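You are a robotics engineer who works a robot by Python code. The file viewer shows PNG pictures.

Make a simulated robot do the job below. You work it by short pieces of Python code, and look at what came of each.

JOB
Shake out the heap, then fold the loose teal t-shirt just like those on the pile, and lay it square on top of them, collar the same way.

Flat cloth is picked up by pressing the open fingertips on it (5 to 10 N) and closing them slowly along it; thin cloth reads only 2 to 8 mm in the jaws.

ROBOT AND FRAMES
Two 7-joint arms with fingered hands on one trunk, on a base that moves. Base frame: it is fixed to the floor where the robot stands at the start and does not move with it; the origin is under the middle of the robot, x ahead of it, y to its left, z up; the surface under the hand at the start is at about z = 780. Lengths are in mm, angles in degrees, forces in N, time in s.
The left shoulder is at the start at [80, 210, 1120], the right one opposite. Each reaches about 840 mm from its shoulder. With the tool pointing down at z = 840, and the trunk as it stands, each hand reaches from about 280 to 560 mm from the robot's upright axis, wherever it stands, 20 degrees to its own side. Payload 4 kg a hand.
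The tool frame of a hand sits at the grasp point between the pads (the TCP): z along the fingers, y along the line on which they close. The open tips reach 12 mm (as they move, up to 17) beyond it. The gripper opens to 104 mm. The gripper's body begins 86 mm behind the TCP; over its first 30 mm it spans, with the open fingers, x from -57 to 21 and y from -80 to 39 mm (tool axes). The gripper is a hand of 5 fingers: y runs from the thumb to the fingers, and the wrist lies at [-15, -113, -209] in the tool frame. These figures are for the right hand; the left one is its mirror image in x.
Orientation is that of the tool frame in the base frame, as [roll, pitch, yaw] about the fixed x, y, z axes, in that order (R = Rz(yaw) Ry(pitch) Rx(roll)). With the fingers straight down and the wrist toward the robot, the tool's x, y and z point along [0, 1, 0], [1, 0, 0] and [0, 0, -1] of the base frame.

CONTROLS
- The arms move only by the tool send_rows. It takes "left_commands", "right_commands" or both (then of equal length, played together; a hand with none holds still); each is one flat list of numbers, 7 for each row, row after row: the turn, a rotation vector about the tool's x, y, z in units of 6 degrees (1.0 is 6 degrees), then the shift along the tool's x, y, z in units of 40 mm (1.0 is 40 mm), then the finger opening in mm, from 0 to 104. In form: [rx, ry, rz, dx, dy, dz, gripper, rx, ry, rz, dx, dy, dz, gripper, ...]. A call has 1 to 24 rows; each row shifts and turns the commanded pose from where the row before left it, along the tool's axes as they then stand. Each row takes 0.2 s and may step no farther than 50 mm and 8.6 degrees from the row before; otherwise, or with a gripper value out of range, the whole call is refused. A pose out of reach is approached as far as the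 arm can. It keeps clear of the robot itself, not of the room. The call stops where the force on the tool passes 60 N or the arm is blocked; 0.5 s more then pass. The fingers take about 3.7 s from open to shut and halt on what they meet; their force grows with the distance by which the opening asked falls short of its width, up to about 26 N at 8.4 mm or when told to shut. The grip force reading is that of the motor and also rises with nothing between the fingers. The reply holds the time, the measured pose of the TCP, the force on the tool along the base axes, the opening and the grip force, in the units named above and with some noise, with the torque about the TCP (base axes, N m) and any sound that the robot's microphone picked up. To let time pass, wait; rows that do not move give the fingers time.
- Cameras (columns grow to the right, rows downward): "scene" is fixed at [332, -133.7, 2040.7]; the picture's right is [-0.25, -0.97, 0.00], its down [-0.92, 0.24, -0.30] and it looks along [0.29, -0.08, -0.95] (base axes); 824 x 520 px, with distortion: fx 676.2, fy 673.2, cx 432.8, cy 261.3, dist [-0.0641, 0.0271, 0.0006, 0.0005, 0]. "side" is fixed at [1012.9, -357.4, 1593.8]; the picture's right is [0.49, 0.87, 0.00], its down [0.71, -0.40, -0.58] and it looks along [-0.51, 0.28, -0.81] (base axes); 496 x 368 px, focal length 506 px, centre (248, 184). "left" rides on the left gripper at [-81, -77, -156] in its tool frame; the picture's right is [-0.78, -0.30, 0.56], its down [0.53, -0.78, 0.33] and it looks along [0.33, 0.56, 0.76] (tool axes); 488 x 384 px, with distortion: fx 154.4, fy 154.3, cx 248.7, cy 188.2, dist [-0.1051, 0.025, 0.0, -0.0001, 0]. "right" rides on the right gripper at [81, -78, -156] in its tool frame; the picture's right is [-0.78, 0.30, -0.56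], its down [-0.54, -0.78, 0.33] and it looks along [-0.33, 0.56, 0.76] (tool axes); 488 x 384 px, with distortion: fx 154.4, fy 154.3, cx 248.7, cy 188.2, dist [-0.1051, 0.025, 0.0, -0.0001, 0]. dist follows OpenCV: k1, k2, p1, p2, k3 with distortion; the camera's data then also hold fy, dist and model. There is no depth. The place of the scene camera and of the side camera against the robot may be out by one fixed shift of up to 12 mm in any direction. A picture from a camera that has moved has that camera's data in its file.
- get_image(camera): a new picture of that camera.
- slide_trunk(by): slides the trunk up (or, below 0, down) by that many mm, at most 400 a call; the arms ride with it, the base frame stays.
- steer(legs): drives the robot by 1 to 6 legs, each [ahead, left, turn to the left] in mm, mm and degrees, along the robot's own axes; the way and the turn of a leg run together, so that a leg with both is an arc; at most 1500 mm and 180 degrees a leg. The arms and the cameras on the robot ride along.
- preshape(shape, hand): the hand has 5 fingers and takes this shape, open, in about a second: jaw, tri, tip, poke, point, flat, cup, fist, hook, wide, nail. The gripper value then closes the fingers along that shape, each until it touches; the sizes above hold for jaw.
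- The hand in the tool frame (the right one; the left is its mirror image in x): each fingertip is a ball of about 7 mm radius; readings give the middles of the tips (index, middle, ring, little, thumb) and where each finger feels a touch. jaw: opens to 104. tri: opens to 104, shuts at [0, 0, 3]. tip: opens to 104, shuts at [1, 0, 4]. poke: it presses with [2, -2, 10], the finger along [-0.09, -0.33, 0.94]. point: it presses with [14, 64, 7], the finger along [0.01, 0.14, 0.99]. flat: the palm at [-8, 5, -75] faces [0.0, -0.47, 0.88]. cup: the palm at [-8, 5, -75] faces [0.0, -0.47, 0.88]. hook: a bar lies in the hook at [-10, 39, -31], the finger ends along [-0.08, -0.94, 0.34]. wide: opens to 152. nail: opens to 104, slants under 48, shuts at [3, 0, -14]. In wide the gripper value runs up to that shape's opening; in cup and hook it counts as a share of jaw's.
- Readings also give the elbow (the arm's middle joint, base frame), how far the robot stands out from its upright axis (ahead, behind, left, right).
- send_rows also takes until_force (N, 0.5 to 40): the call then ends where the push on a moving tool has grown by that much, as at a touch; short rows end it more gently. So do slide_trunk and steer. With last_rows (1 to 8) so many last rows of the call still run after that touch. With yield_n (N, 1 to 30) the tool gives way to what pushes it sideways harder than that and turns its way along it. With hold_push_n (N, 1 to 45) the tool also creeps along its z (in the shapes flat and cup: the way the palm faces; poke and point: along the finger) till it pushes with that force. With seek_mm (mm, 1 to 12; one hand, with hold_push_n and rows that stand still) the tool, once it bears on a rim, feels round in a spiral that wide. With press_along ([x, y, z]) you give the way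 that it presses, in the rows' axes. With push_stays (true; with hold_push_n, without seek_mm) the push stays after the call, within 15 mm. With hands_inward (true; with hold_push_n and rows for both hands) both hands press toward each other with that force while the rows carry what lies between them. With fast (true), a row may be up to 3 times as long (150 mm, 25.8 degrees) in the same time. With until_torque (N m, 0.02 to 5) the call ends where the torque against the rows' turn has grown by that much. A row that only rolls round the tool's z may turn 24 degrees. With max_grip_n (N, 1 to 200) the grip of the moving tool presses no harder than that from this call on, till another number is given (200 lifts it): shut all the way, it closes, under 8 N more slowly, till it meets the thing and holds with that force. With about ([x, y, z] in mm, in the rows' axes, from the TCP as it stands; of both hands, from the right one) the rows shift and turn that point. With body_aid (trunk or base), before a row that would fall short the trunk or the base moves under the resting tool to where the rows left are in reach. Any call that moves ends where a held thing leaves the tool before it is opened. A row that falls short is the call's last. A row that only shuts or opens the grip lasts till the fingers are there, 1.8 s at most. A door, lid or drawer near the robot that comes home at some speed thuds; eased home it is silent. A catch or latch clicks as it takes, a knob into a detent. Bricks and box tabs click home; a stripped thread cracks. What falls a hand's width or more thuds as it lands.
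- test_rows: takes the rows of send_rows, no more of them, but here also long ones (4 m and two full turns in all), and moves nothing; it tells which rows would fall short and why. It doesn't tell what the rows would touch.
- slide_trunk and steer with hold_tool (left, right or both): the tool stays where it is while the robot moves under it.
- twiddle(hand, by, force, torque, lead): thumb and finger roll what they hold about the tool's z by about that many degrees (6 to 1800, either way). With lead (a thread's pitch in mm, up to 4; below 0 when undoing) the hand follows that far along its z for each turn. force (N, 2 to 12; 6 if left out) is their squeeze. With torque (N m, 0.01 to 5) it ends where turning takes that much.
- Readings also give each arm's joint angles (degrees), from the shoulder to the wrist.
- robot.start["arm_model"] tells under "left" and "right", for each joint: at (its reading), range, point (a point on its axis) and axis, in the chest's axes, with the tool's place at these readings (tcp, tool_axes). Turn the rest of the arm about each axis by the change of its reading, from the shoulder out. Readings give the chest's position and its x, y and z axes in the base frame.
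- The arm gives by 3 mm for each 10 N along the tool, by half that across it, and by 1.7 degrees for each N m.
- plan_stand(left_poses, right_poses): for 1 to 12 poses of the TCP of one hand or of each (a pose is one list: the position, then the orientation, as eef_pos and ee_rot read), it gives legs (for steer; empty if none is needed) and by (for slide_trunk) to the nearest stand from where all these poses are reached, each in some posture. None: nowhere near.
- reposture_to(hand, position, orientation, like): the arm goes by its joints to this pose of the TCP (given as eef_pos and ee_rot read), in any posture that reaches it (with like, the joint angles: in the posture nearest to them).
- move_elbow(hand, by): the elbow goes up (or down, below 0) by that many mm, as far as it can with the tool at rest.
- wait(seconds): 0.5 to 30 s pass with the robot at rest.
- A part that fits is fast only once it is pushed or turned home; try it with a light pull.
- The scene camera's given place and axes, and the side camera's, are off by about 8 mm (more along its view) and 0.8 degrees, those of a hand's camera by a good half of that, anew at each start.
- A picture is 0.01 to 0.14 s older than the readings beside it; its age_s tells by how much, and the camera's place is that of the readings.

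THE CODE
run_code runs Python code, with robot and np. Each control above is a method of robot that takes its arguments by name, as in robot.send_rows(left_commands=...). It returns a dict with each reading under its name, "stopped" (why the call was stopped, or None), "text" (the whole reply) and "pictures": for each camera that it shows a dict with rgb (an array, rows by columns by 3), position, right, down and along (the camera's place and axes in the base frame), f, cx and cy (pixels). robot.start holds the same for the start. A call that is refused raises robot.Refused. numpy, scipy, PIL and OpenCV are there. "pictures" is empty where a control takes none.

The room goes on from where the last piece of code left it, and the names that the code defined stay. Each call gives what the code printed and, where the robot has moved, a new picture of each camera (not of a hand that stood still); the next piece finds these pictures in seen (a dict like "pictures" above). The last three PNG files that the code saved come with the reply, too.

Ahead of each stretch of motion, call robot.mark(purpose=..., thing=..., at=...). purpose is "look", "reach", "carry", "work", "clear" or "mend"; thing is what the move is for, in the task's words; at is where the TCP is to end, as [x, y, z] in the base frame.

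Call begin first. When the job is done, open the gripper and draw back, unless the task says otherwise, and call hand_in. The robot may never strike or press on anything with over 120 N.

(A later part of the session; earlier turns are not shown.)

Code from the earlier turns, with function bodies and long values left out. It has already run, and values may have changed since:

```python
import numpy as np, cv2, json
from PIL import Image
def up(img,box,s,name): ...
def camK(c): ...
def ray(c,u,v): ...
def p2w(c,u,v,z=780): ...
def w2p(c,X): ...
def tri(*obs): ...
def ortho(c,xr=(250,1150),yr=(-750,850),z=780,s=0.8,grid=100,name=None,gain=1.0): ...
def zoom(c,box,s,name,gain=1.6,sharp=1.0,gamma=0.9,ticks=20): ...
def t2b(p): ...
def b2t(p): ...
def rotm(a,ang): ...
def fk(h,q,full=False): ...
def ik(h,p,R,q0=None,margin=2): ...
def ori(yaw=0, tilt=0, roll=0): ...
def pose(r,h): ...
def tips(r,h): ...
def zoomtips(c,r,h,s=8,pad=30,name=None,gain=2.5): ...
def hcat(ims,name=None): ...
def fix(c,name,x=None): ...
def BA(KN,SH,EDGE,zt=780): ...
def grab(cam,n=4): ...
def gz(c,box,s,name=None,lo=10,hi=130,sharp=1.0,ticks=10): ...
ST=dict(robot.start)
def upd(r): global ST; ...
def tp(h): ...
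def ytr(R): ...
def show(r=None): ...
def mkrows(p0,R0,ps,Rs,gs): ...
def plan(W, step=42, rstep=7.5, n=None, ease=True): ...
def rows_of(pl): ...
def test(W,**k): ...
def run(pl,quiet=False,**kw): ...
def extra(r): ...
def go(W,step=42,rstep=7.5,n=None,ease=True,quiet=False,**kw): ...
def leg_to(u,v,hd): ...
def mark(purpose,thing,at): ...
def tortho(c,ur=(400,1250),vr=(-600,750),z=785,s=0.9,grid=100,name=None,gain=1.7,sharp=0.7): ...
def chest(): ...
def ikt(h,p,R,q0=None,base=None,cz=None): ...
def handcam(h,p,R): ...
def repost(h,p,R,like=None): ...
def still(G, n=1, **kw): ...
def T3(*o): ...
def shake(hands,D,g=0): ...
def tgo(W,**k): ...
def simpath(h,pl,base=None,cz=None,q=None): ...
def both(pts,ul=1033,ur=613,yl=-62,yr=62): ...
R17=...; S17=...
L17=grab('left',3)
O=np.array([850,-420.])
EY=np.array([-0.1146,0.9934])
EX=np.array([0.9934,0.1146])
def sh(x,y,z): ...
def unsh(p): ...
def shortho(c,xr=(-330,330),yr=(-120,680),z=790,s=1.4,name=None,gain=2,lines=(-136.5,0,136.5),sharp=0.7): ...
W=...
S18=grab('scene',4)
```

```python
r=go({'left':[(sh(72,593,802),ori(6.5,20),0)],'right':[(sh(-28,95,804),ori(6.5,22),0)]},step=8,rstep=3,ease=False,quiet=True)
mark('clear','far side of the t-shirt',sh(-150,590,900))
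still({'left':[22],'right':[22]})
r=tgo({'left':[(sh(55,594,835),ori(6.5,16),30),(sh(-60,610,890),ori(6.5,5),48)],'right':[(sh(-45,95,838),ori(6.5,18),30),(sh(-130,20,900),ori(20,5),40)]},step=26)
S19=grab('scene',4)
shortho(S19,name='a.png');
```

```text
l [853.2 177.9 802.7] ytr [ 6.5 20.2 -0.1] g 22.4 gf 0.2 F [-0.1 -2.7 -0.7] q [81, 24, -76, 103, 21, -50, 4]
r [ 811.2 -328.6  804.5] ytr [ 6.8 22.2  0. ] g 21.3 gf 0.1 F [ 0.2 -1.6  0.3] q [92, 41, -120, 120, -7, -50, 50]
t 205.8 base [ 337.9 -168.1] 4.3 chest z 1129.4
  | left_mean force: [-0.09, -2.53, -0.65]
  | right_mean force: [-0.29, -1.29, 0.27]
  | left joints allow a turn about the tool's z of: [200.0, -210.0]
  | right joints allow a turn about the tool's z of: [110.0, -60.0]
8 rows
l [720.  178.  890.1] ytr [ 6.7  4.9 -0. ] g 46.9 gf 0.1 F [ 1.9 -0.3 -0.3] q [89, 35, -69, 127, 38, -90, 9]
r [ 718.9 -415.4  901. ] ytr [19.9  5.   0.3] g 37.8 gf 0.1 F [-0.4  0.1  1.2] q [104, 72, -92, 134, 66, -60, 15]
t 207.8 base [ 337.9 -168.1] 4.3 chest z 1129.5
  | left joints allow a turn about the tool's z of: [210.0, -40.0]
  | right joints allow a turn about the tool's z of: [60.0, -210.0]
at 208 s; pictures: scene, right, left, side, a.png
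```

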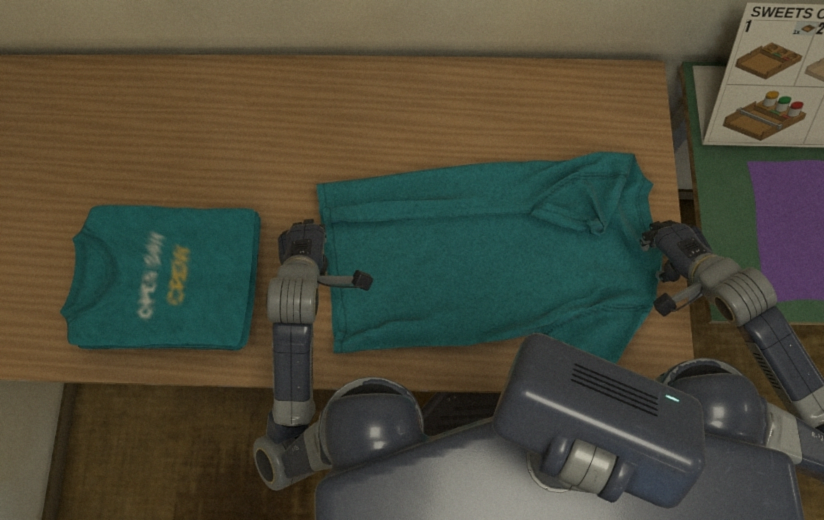

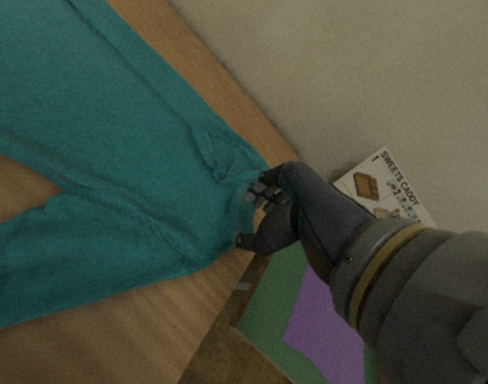

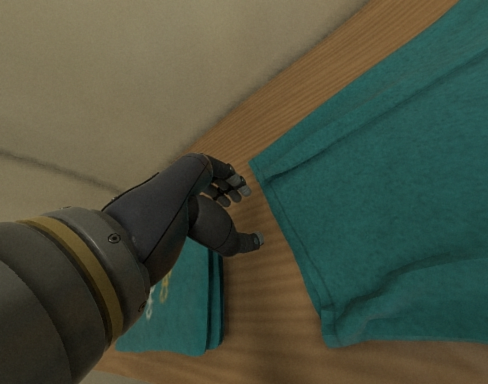

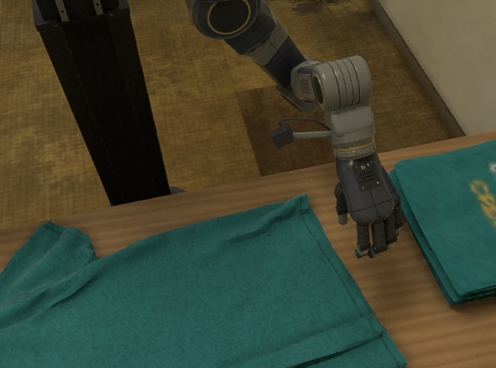

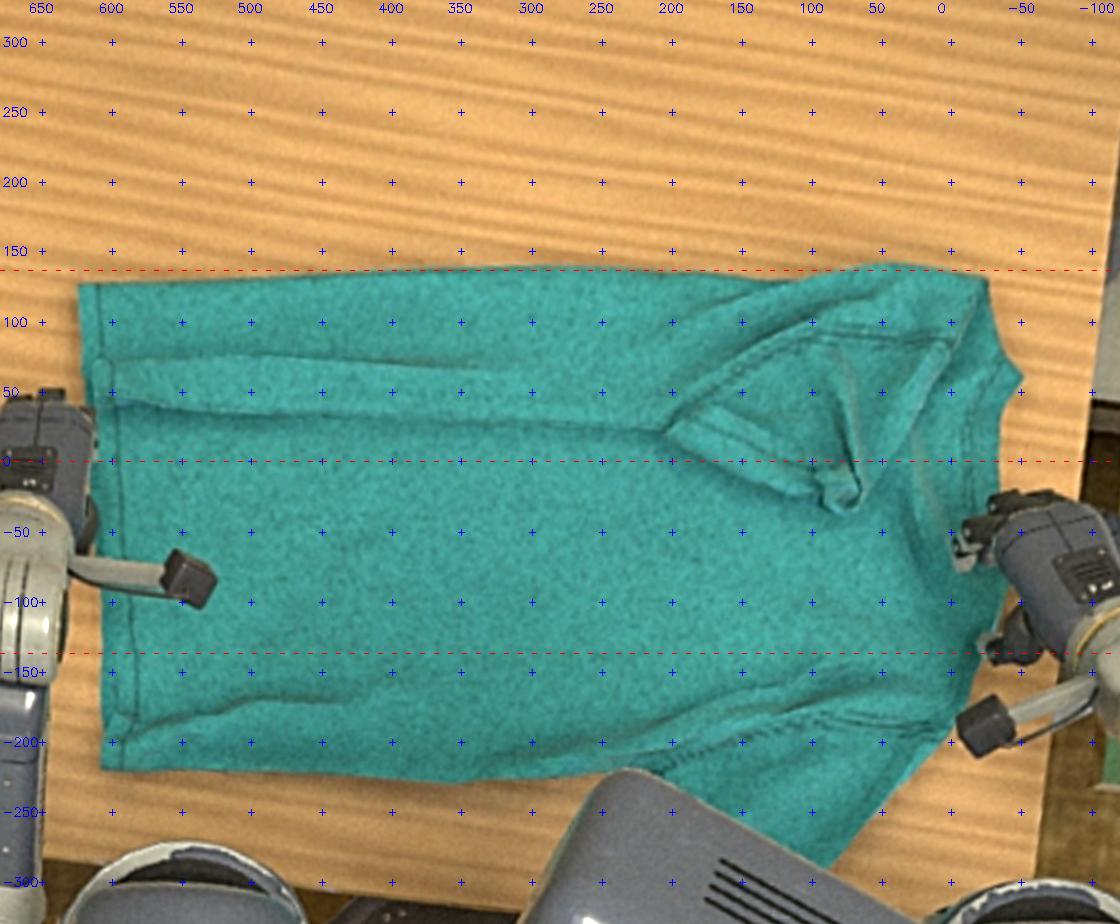

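```python
mark('reach','near sleeve and near hem corner of the t-shirt',[531,-332,793])
r=upd(robot.steer(legs=[leg_to(178,-150,6)]));show(r)
r=tgo({'left':[([568,140,850],ori(6,0),42)],'right':[([531,-334,850],ori(44,0),38)]},step=22,rstep=5)
S20=grab('scene',4);L20=grab('left',4);R20=grab('right',4);D20=grab('side',3)
hcat([tortho(L20,ur=(510,680),vr=(30,200),z=788,s=3.5,grid=20,gain=2.2),tortho(R20,ur=(470,640),vr=(-400,-220),z=788,s=3.5,grid=20,gain=2.2)],'a.png');
gz(L20,(230,170,340,280),8,'b.png',lo=25,hi=105,sharp=1.0);
```

```text
l [554.3 206.1 888.9] ytr [8.3 4.6 0.1] g 46.9 gf 0.1 F [ 0.3 -1.9 -0.3] q [89, 35, -68, 127, 38, -90, 9]
r [ 568.7 -386.8  899.5] ytr [21.4  4.8  0.4] g 37.8 gf 0.1 F [-2.4 -1.4  1.6] q [103, 72, -92, 134, 66, -60, 15]
t 209.4 base [ 176.7 -151.1] 5.7 chest z 1129.5
6 rows
l [565.9 139.9 851.3] ytr [6.  0.1 0. ] g 42.3 gf 0.0 F [ 0.8 -0.1  0.3] q [80, 31, -78, 126, 26, -91, 17]
r [ 529.4 -333.5  850.4] ytr [43.7  0.3  0. ] g 37.8 gf 0.1 F [-1.4 -0.6  3.5] q [99, 70, -104, 132, 68, -57, -3]
t 211.8 base [ 176.2 -151. ] 5.7 chest z 1130.2
  | left joints allow a turn about the tool's z of: [220.0, -40.0]
  | right joints allow a turn about the tool's z of: [70.0, -210.0]
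at 212 s; pictures: scene, right, left, side, a.png, b.png
```

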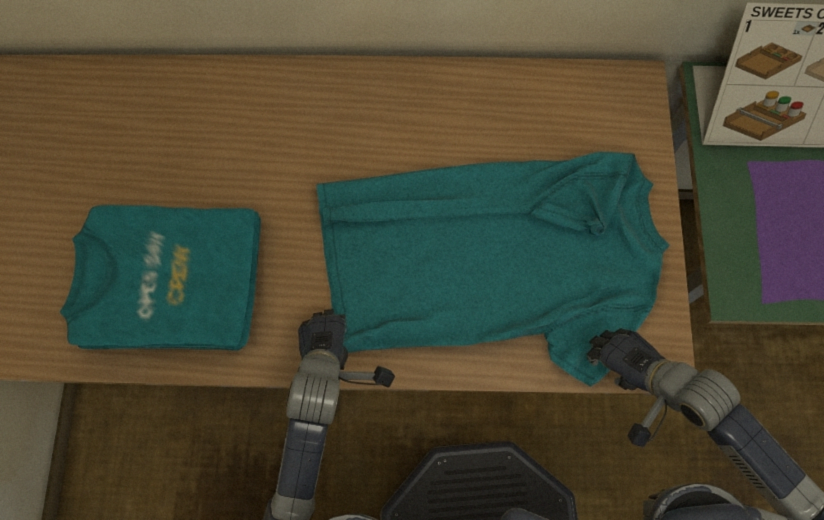

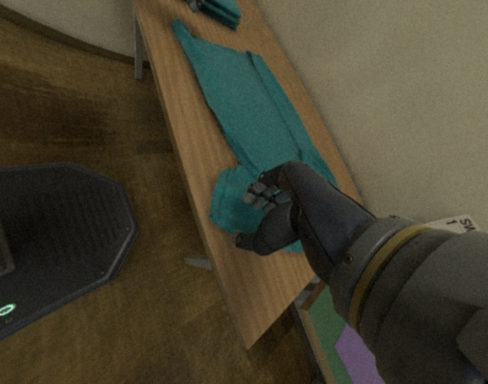

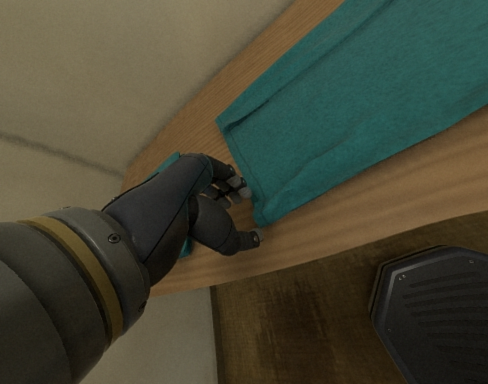

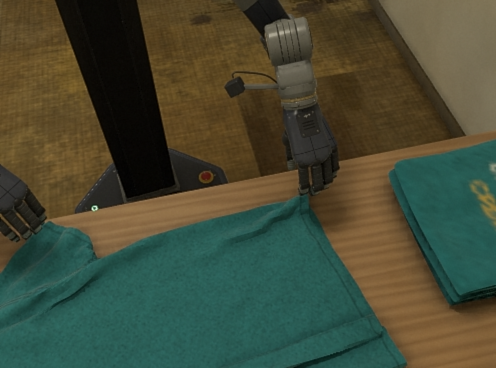

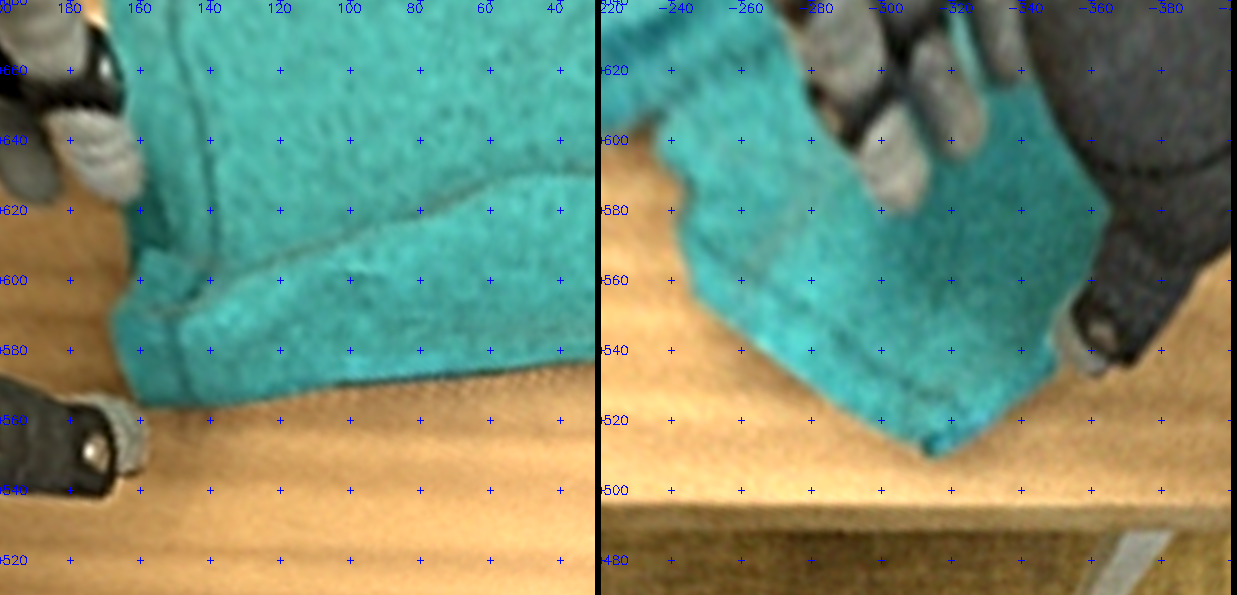

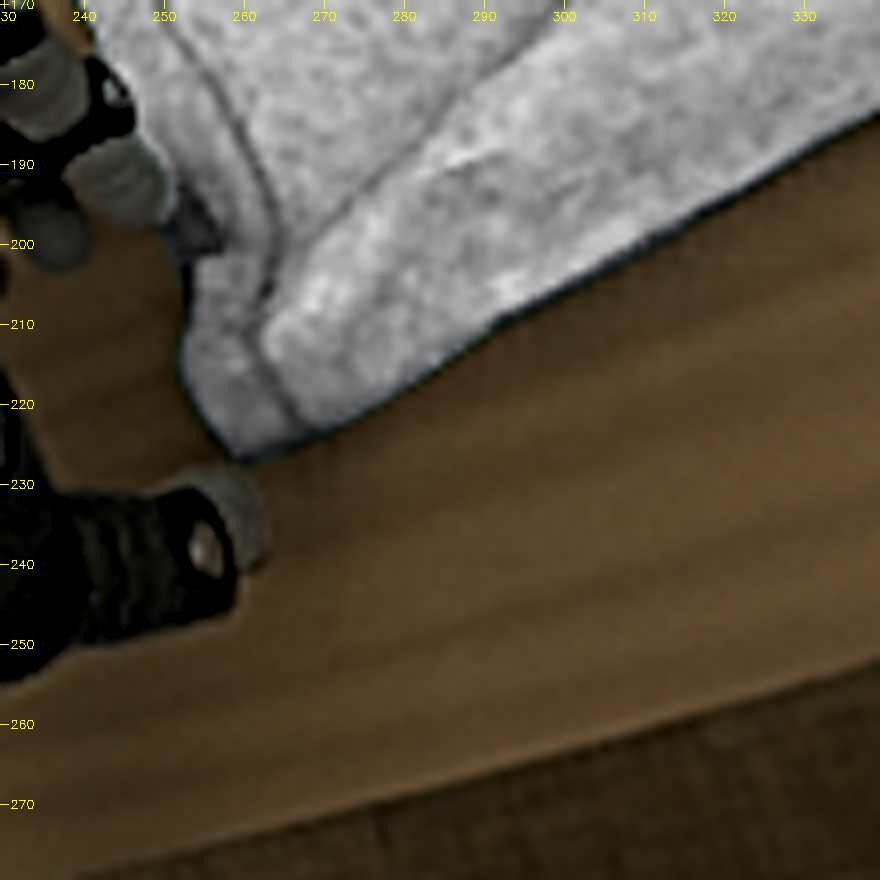

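```python
r=go({'left':[([570,136,804],ori(6,0),40)],'right':[([533,-333,804],ori(44,0),38)]},step=20,quiet=True)
r=go({'left':[([570,136,790],ori(6,0),40)],'right':[([533,-333,790],ori(44,0),38)]},step=3.5,ease=False,until_force=6,quiet=True)
r=still({'left':[40,40,40,33,26,19,12,5,0,0,0],'right':[38,38,38,31,24,17,10,3,0,0,0]},hold_push_n=6)
L21=grab('left',2);R21=grab('right',2)
hcat([zoom(L21,(190,130,330,280),4,None,gain=2.4),zoom(R21,(170,130,310,270),4,None,gain=2.4)],'a.png');
```

```text
l [569.9 135.5 793.6] ytr [ 5.9  0.5 -0.1] g 6.6 gf 25.7 F [ 1.6 -0.1  6.1] q [95, 22, -94, 121, 17, -80, 10]
r [ 532.5 -331.5  792.7] ytr [44.1  0.5  0. ] g 8.0 gf 25.9 F [-0.2 -0.1  7.4] q [98, 68, -117, 126, 59, -46, -4]
t 219.1 base [ 176.2 -151.1] 5.7 chest z 1128.7
  | left_mean force: [2.17, 0.48, 5.24]
  | right_mean force: [0.5, -0.29, 5.57]
  | left joints allow a turn about the tool's z of: [220.0, -60.0]
  | right joints allow a turn about the tool's z of: [100.0, -210.0]
at 220 s; pictures: scene, right, left, side, a.png
```

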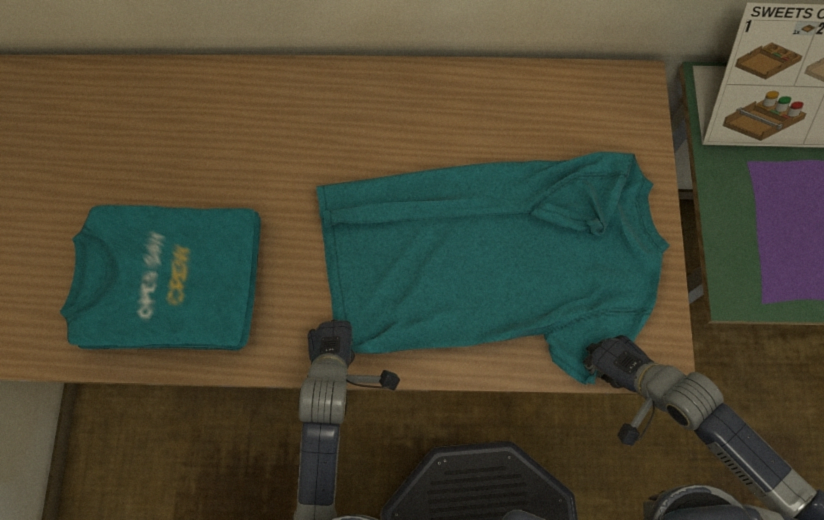

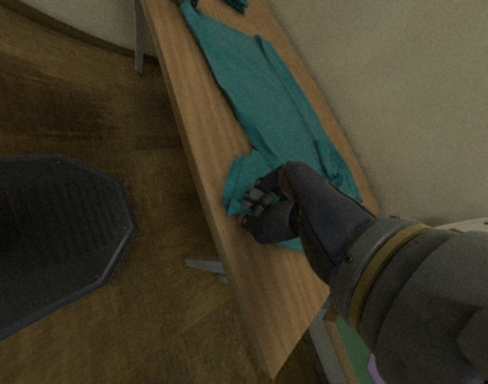

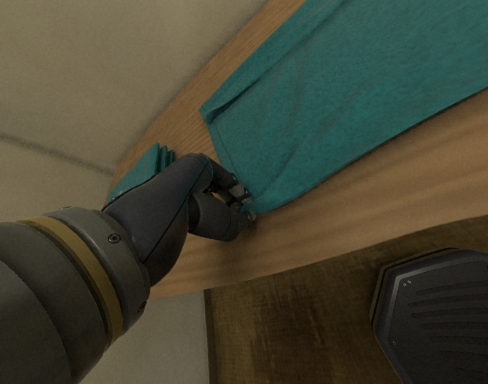

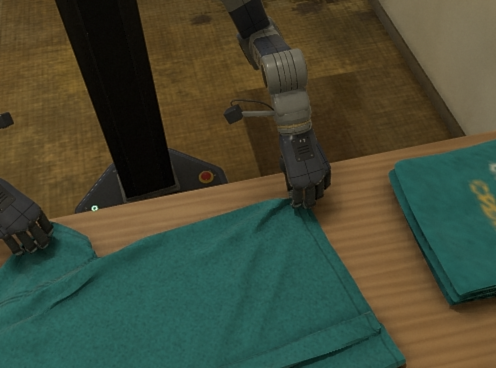

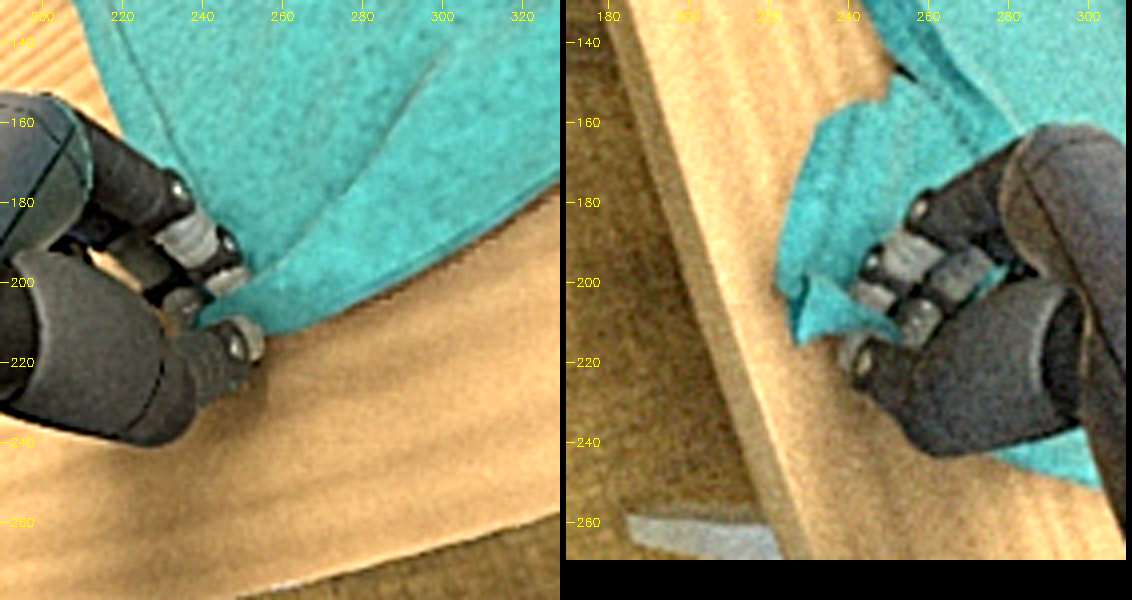

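```python
print(unsh(tp('left')[0]),unsh(tp('right')[0]))
mark('work','t-shirt: fold the near side and sleeve in',sh(30,122,812))
W={'left':[(sh(-208,587,825),ori(6,0),0),(sh(-185,588,850),ori(6,-2),0),(sh(-150,589,865),ori(6,-5),0),(sh(-115,590,855),ori(6,-9),0),(sh(-88,590,820),ori(6,-12),0)],
   'right':[(sh(-300,122,850),ori(38,0),0),(sh(-235,122,920),ori(22,0),0),(sh(-140,122,948),ori(2,0),0),(sh(-50,122,908),ori(-16,-3),0),(sh(8,122,836),ori(-28,-6),0)]}
r=tgo(W,step=28)
S22=grab('scene',4);D22=grab('side',3)
shortho(S22,name='a.png',z=793,xr=(-280,220));
shortho(D22,name='b.png',z=793,xr=(-280,220));
```

```text
[-214.6  583.9] [-305.2  124.3]
17 rows
l [695.6 157.7 815.2] ytr [  6.1 -12.2   0. ] g 2.1 gf 26.3 F [ 1.1  0.9 -0.6] q [46, 50, -60, 86, 36, -87, 20]
r [ 844.9 -299.   828.9] ytr [-28.2  -6.3  -0.7] g 7.0 gf 25.9 F [ 3.3  0.9 -5.2] q [27, 77, -86, 62, 47, -78, 72]
t 223.6 base [ 176.1 -151. ] 5.7 chest z 1129.3
  | left joints allow a turn about the tool's z of: [110.0, -130.0]
  | right joints allow a turn about the tool's z of: [60.0, -110.0]
at 224 s; pictures: scene, right, left, side, a.png, b.png
```

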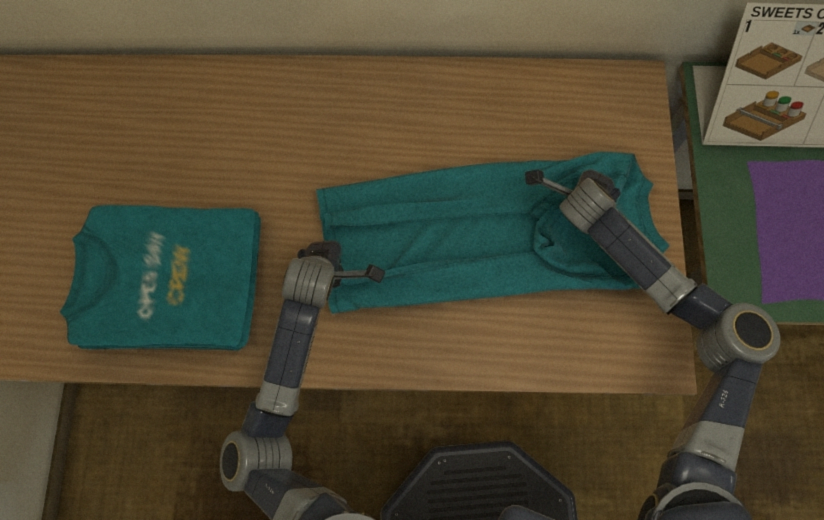

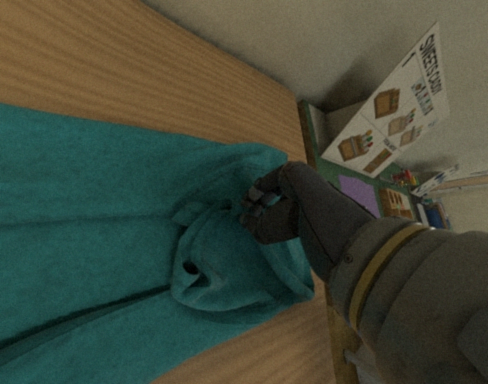

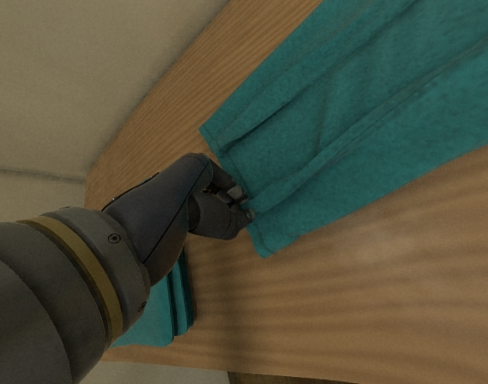

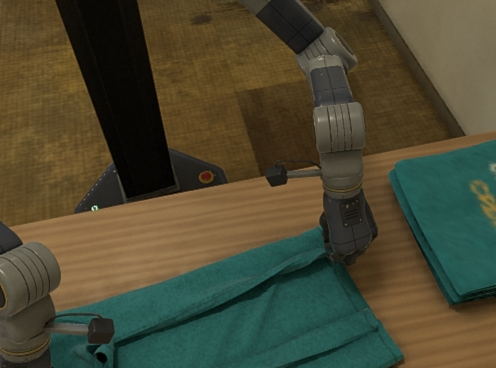

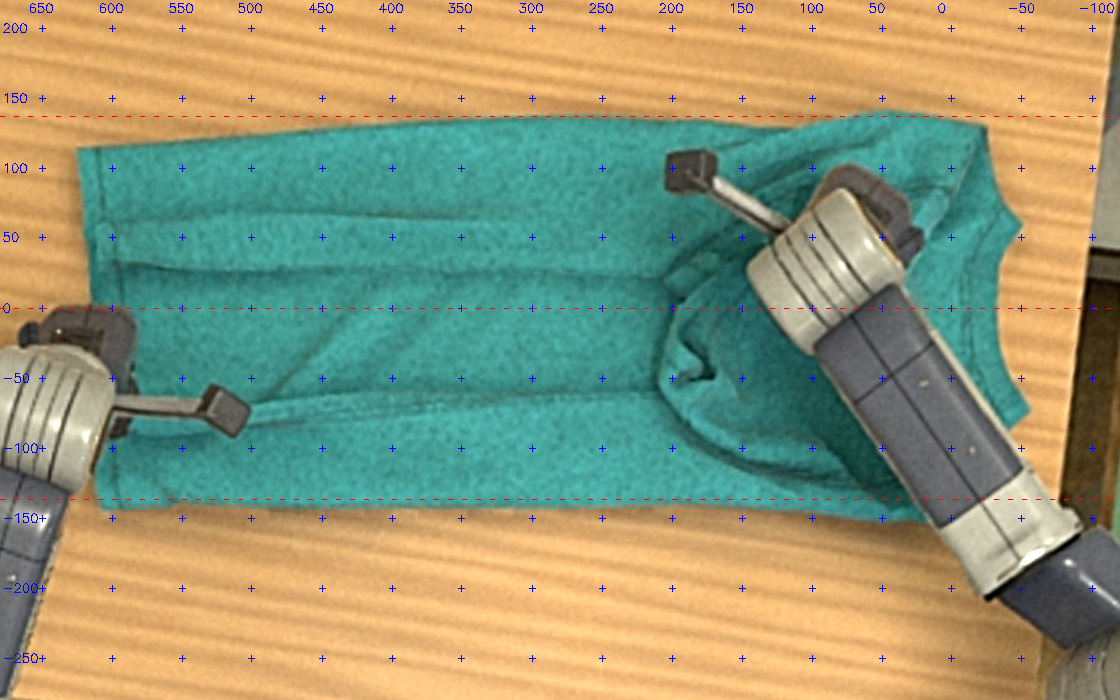

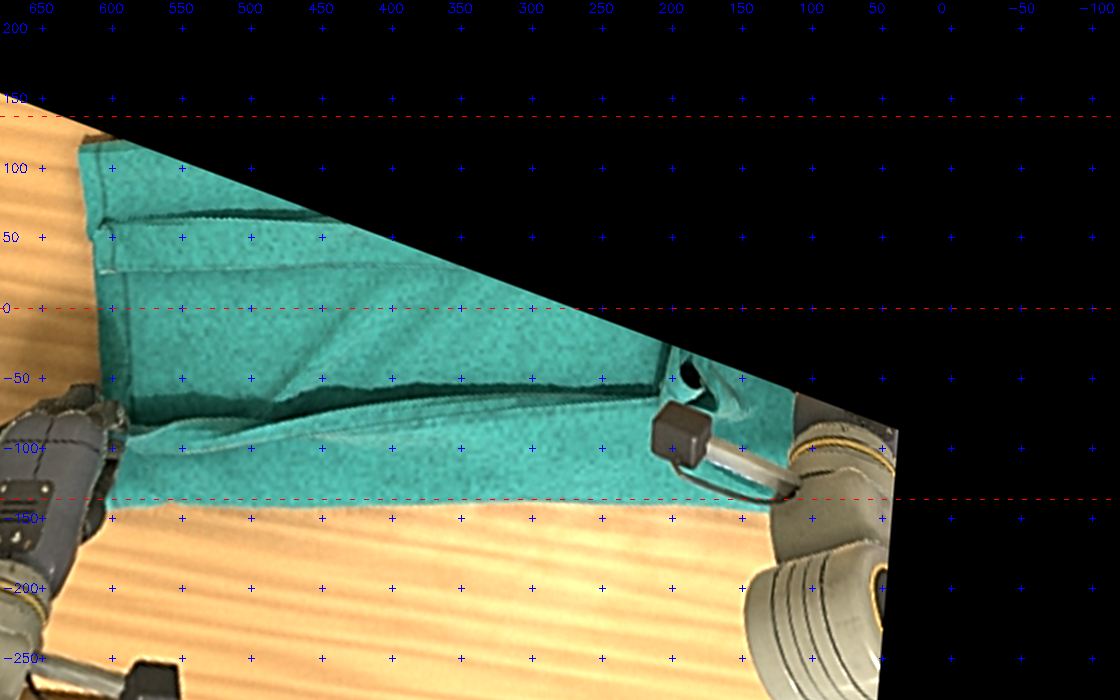

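```python
r=go({'left':[(sh(-74,590,801),ori(6,-12),0)],'right':[(sh(36,130,812),ori(-30,-6),0)]},step=8,rstep=3,ease=False)
S23=grab('scene',3);R23=grab('right',3)
shortho(S23,name='a.png',z=793,xr=(-220,220));
shortho(R23,name='b.png',z=795,xr=(-220,220),yr=(-100,350),s=2);
```

```text
5 rows
l [708.8 157.1 801.3] ytr [  6.1 -12.2   0. ] g 2.1 gf 26.0 F [-0.7 -0.1 -0.2] q [44, 50, -60, 82, 36, -84, 20]
r [ 870.9 -286.4  812.9] ytr [-29.7  -5.7   0.2] g 7.0 gf 26.1 F [ 3.3  1.1 -7.2] q [21, 76, -85, 52, 46, -74, 72]
t 225.0 base [ 176.1 -151. ] 5.7 chest z 1129.4
  | left joints allow a turn about the tool's z of: [100.0, -130.0]
  | right joints allow a turn about the tool's z of: [40.0, -100.0]
at 225 s; pictures: scene, right, left, side, a.png, b.png
```

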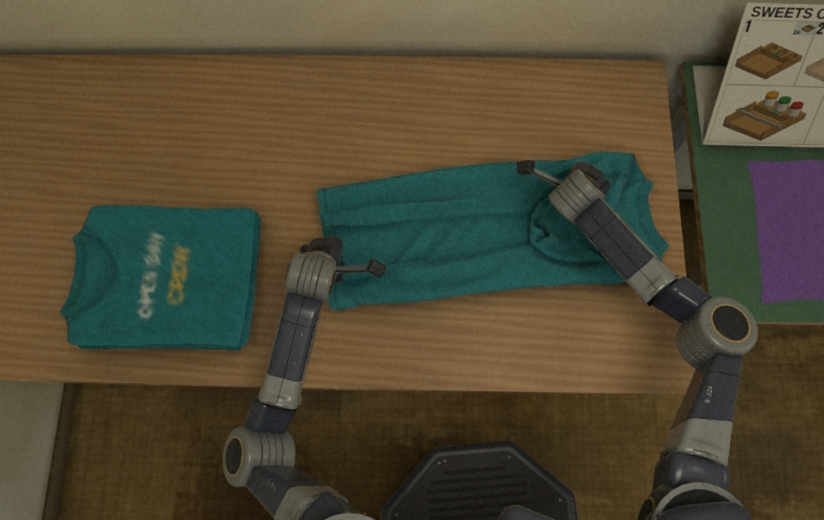

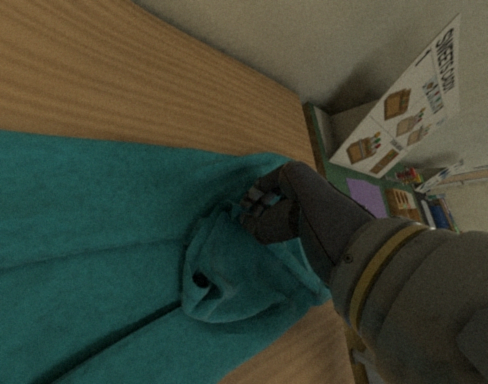

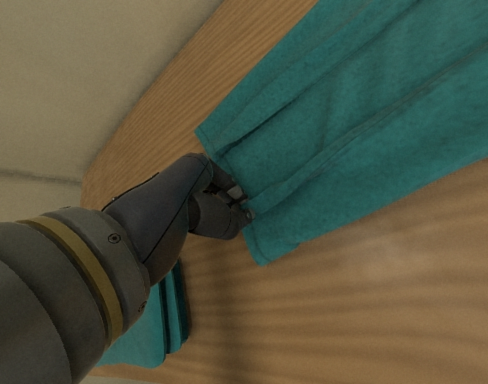

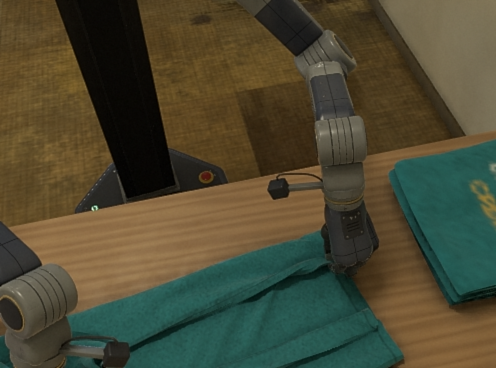

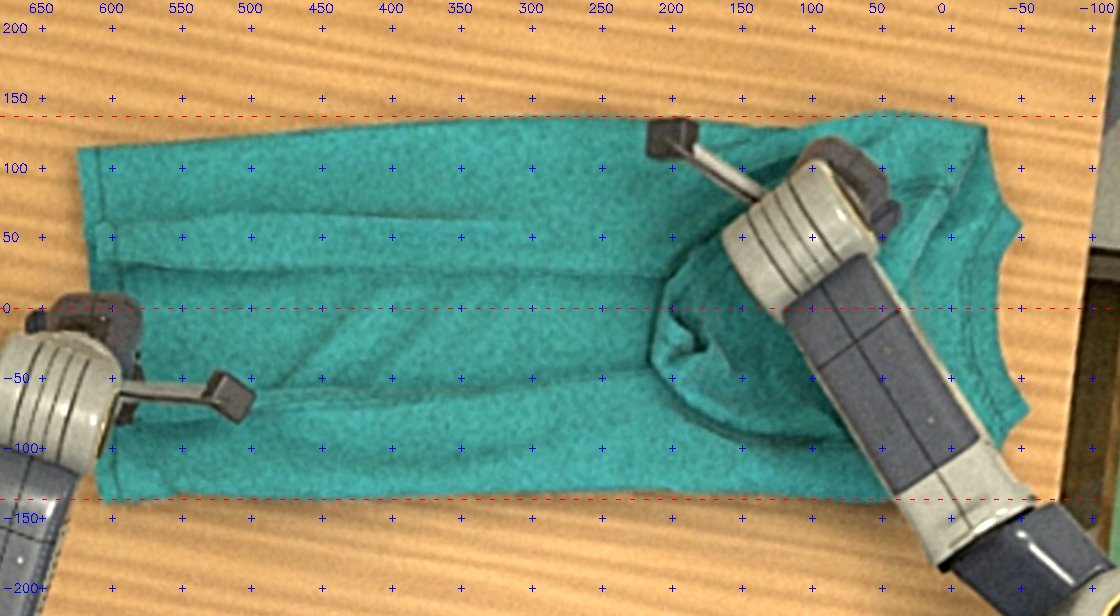

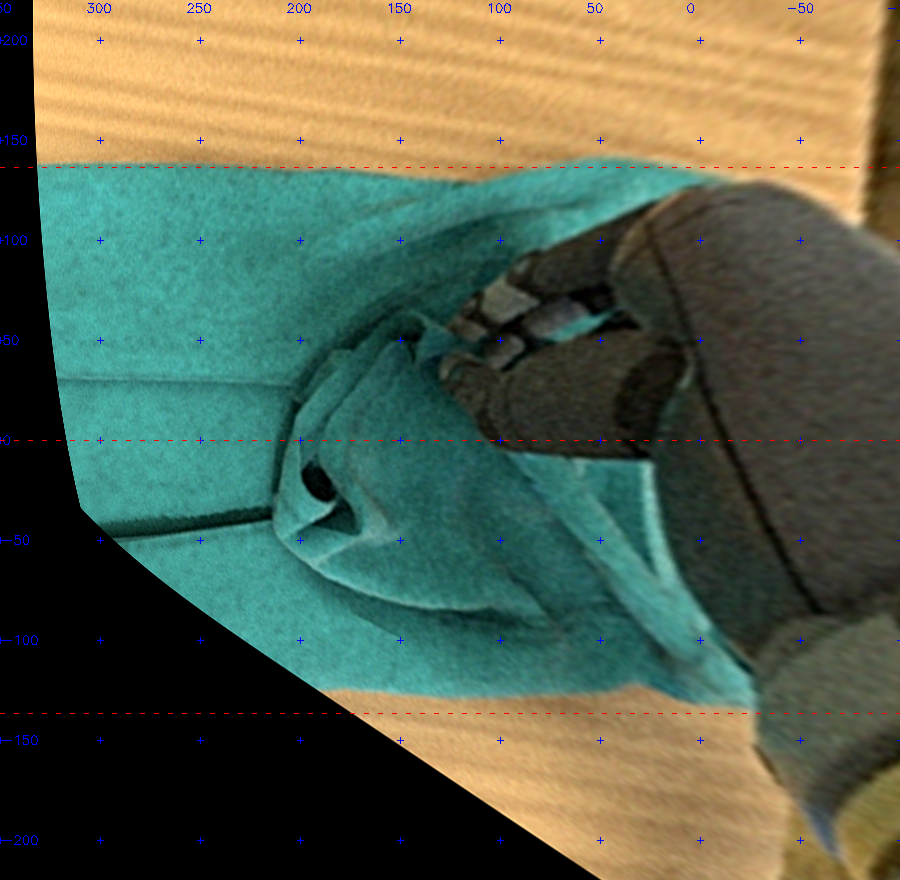

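```python
mark('clear','near side of the t-shirt',[640,-470,930])
still({'left':[22],'right':[24]})
r=tgo({'left':[(sh(-66,594,840),ori(4,-8),32),([690,200,960],ori(-25,5),44)],'right':[(sh(42,134,850),ori(-25,-4),32),([690,-470,950],ori(40,5),44)]},step=34)
S24=grab('scene',8);R24=grab('right',4);D24=grab('side',4);L24=grab('left',3)
shortho(S24,name='a.png',z=793,xr=(-200,200),s=1.6);
gz(R24,(60,60,290,260),5,'b.png',lo=25,hi=105,sharp=1.0,ticks=20);
gz(D24,(0,260,200,368),5,'c.png',lo=25,hi=115,sharp=1.0,ticks=20);
```

```text
l [708.8 157.2 801. ] ytr [  6.1 -12.2   0. ] g 20.3 gf 0.1 F [-0.2  1.2 -0.7] q [44, 50, -60, 82, 36, -84, 20]
r [ 871.  -286.2  812.2] ytr [-29.7  -5.7   0.2] g 22.0 gf 0.0 F [ 3.4 -0.6 -5.1] q [21, 76, -85, 52, 46, -74, 72]
t 227.0 base [ 176.2 -151. ] 5.7 chest z 1129.3
  | left_mean force: [-0.76, 0.37, -0.68]
  | right_mean force: [2.95, -1.17, -5.62]
  | left joints allow a turn about the tool's z of: [100.0, -130.0]
  | right joints allow a turn about the tool's z of: [40.0, -100.0]
15 rows
l [690.  199.7 960.3] ytr [-25.1   4.9   0. ] g 41.3 gf 0.1 F [ 1.2  1.  -2. ] q [56, 60, -46, 90, 66, -87, -18]
r [ 688.9 -471.1  950.7] ytr [39.7  4.8  0.2] g 39.9 gf 0.1 F [-0.2 -0.1 -2.2] q [82, 74, -69, 93, 94, -74, -29]
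t 230.5 base [ 176.1 -151. ] 5.7 chest z 1129.3
  | left joints allow a turn about the tool's z of: [110.0, -200.0]
  | right joints allow a turn about the tool's z of: [160.0, -110.0]
at 230 s; pictures: scene, right, left, side, a.png, b.png, c.png
```

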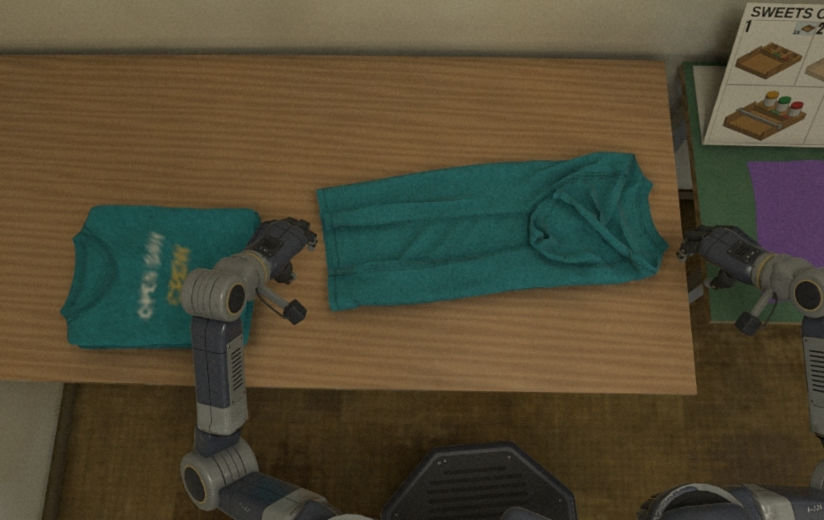

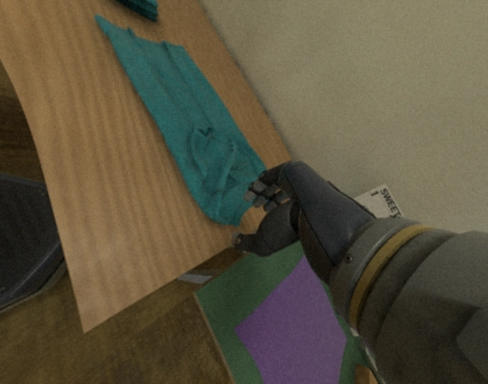

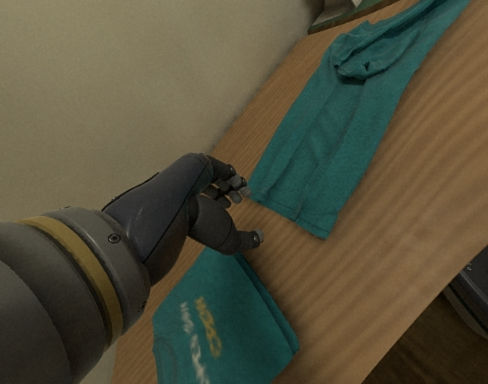

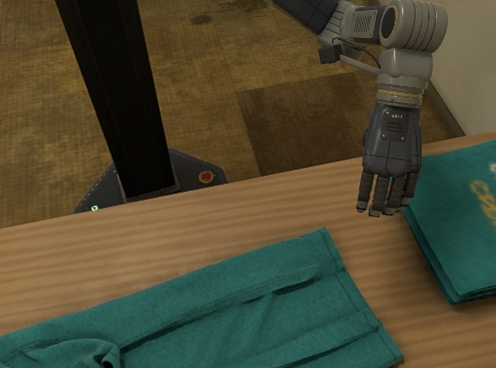

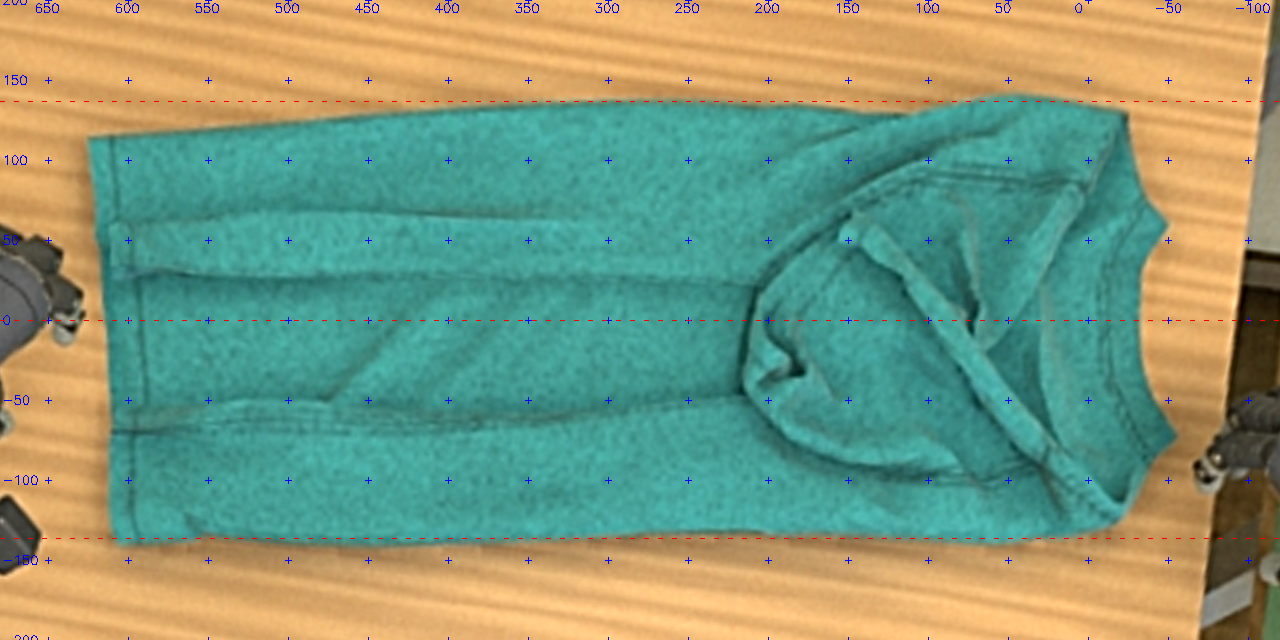

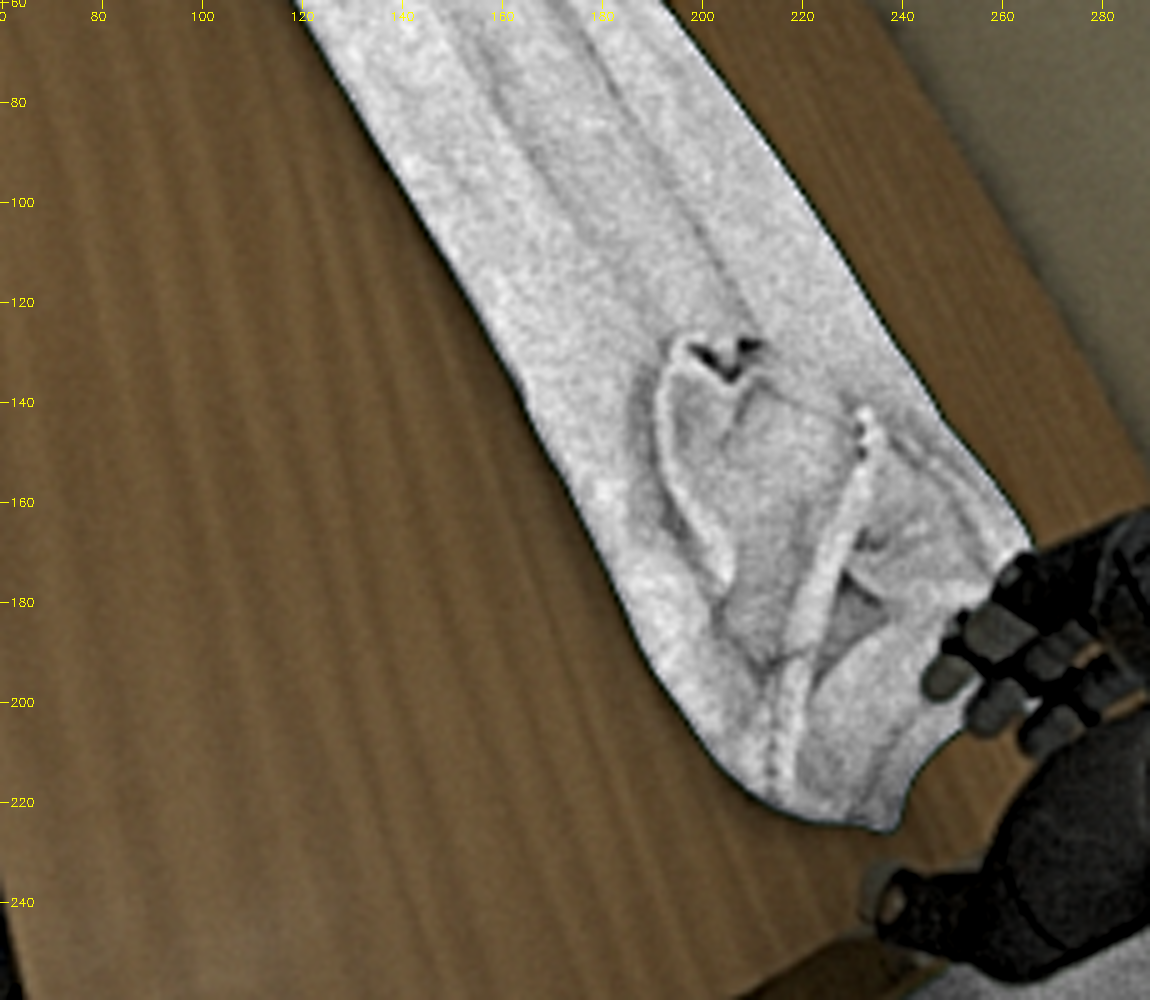

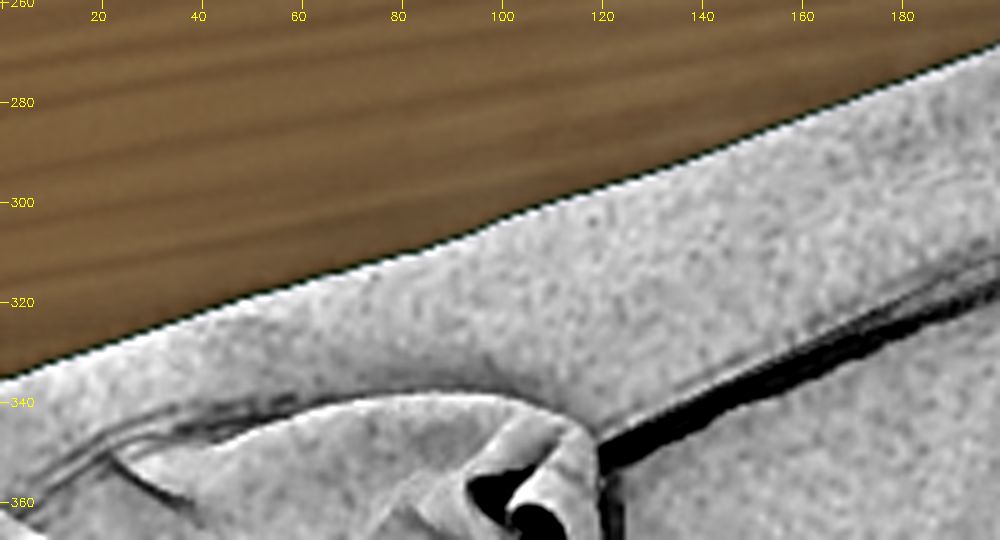

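```python
gz(S24,(515,185,605,275),10,'a.png',lo=35,hi=105,sharp=1.2)
gz(L24,(320,20,400,100),11,'b.png',lo=25,hi=105,sharp=1.0)
gz(R24,(180,115,250,190),12,'c.png',lo=25,hi=105,sharp=1.0)
def T3s(*o):
    X,e=tri(*o);X=b2t(X);return unsh(X).round().tolist(),round(X[2]),e
print(T3s((D24,93,356),(R24,205,135)),T3s((D24,113,344),(R24,196,128)),T3s((D24,106,356),(R24,206,129)))
```

```text
([-43.0, 181.0], 821, [0.2, 0.2]) ([-52.0, 210.0], 815, [1.4, 1.4]) ([-33.0, 198.0], 825, [2.3, 2.3])
at 230 s; pictures: a.png, b.png, c.png
```

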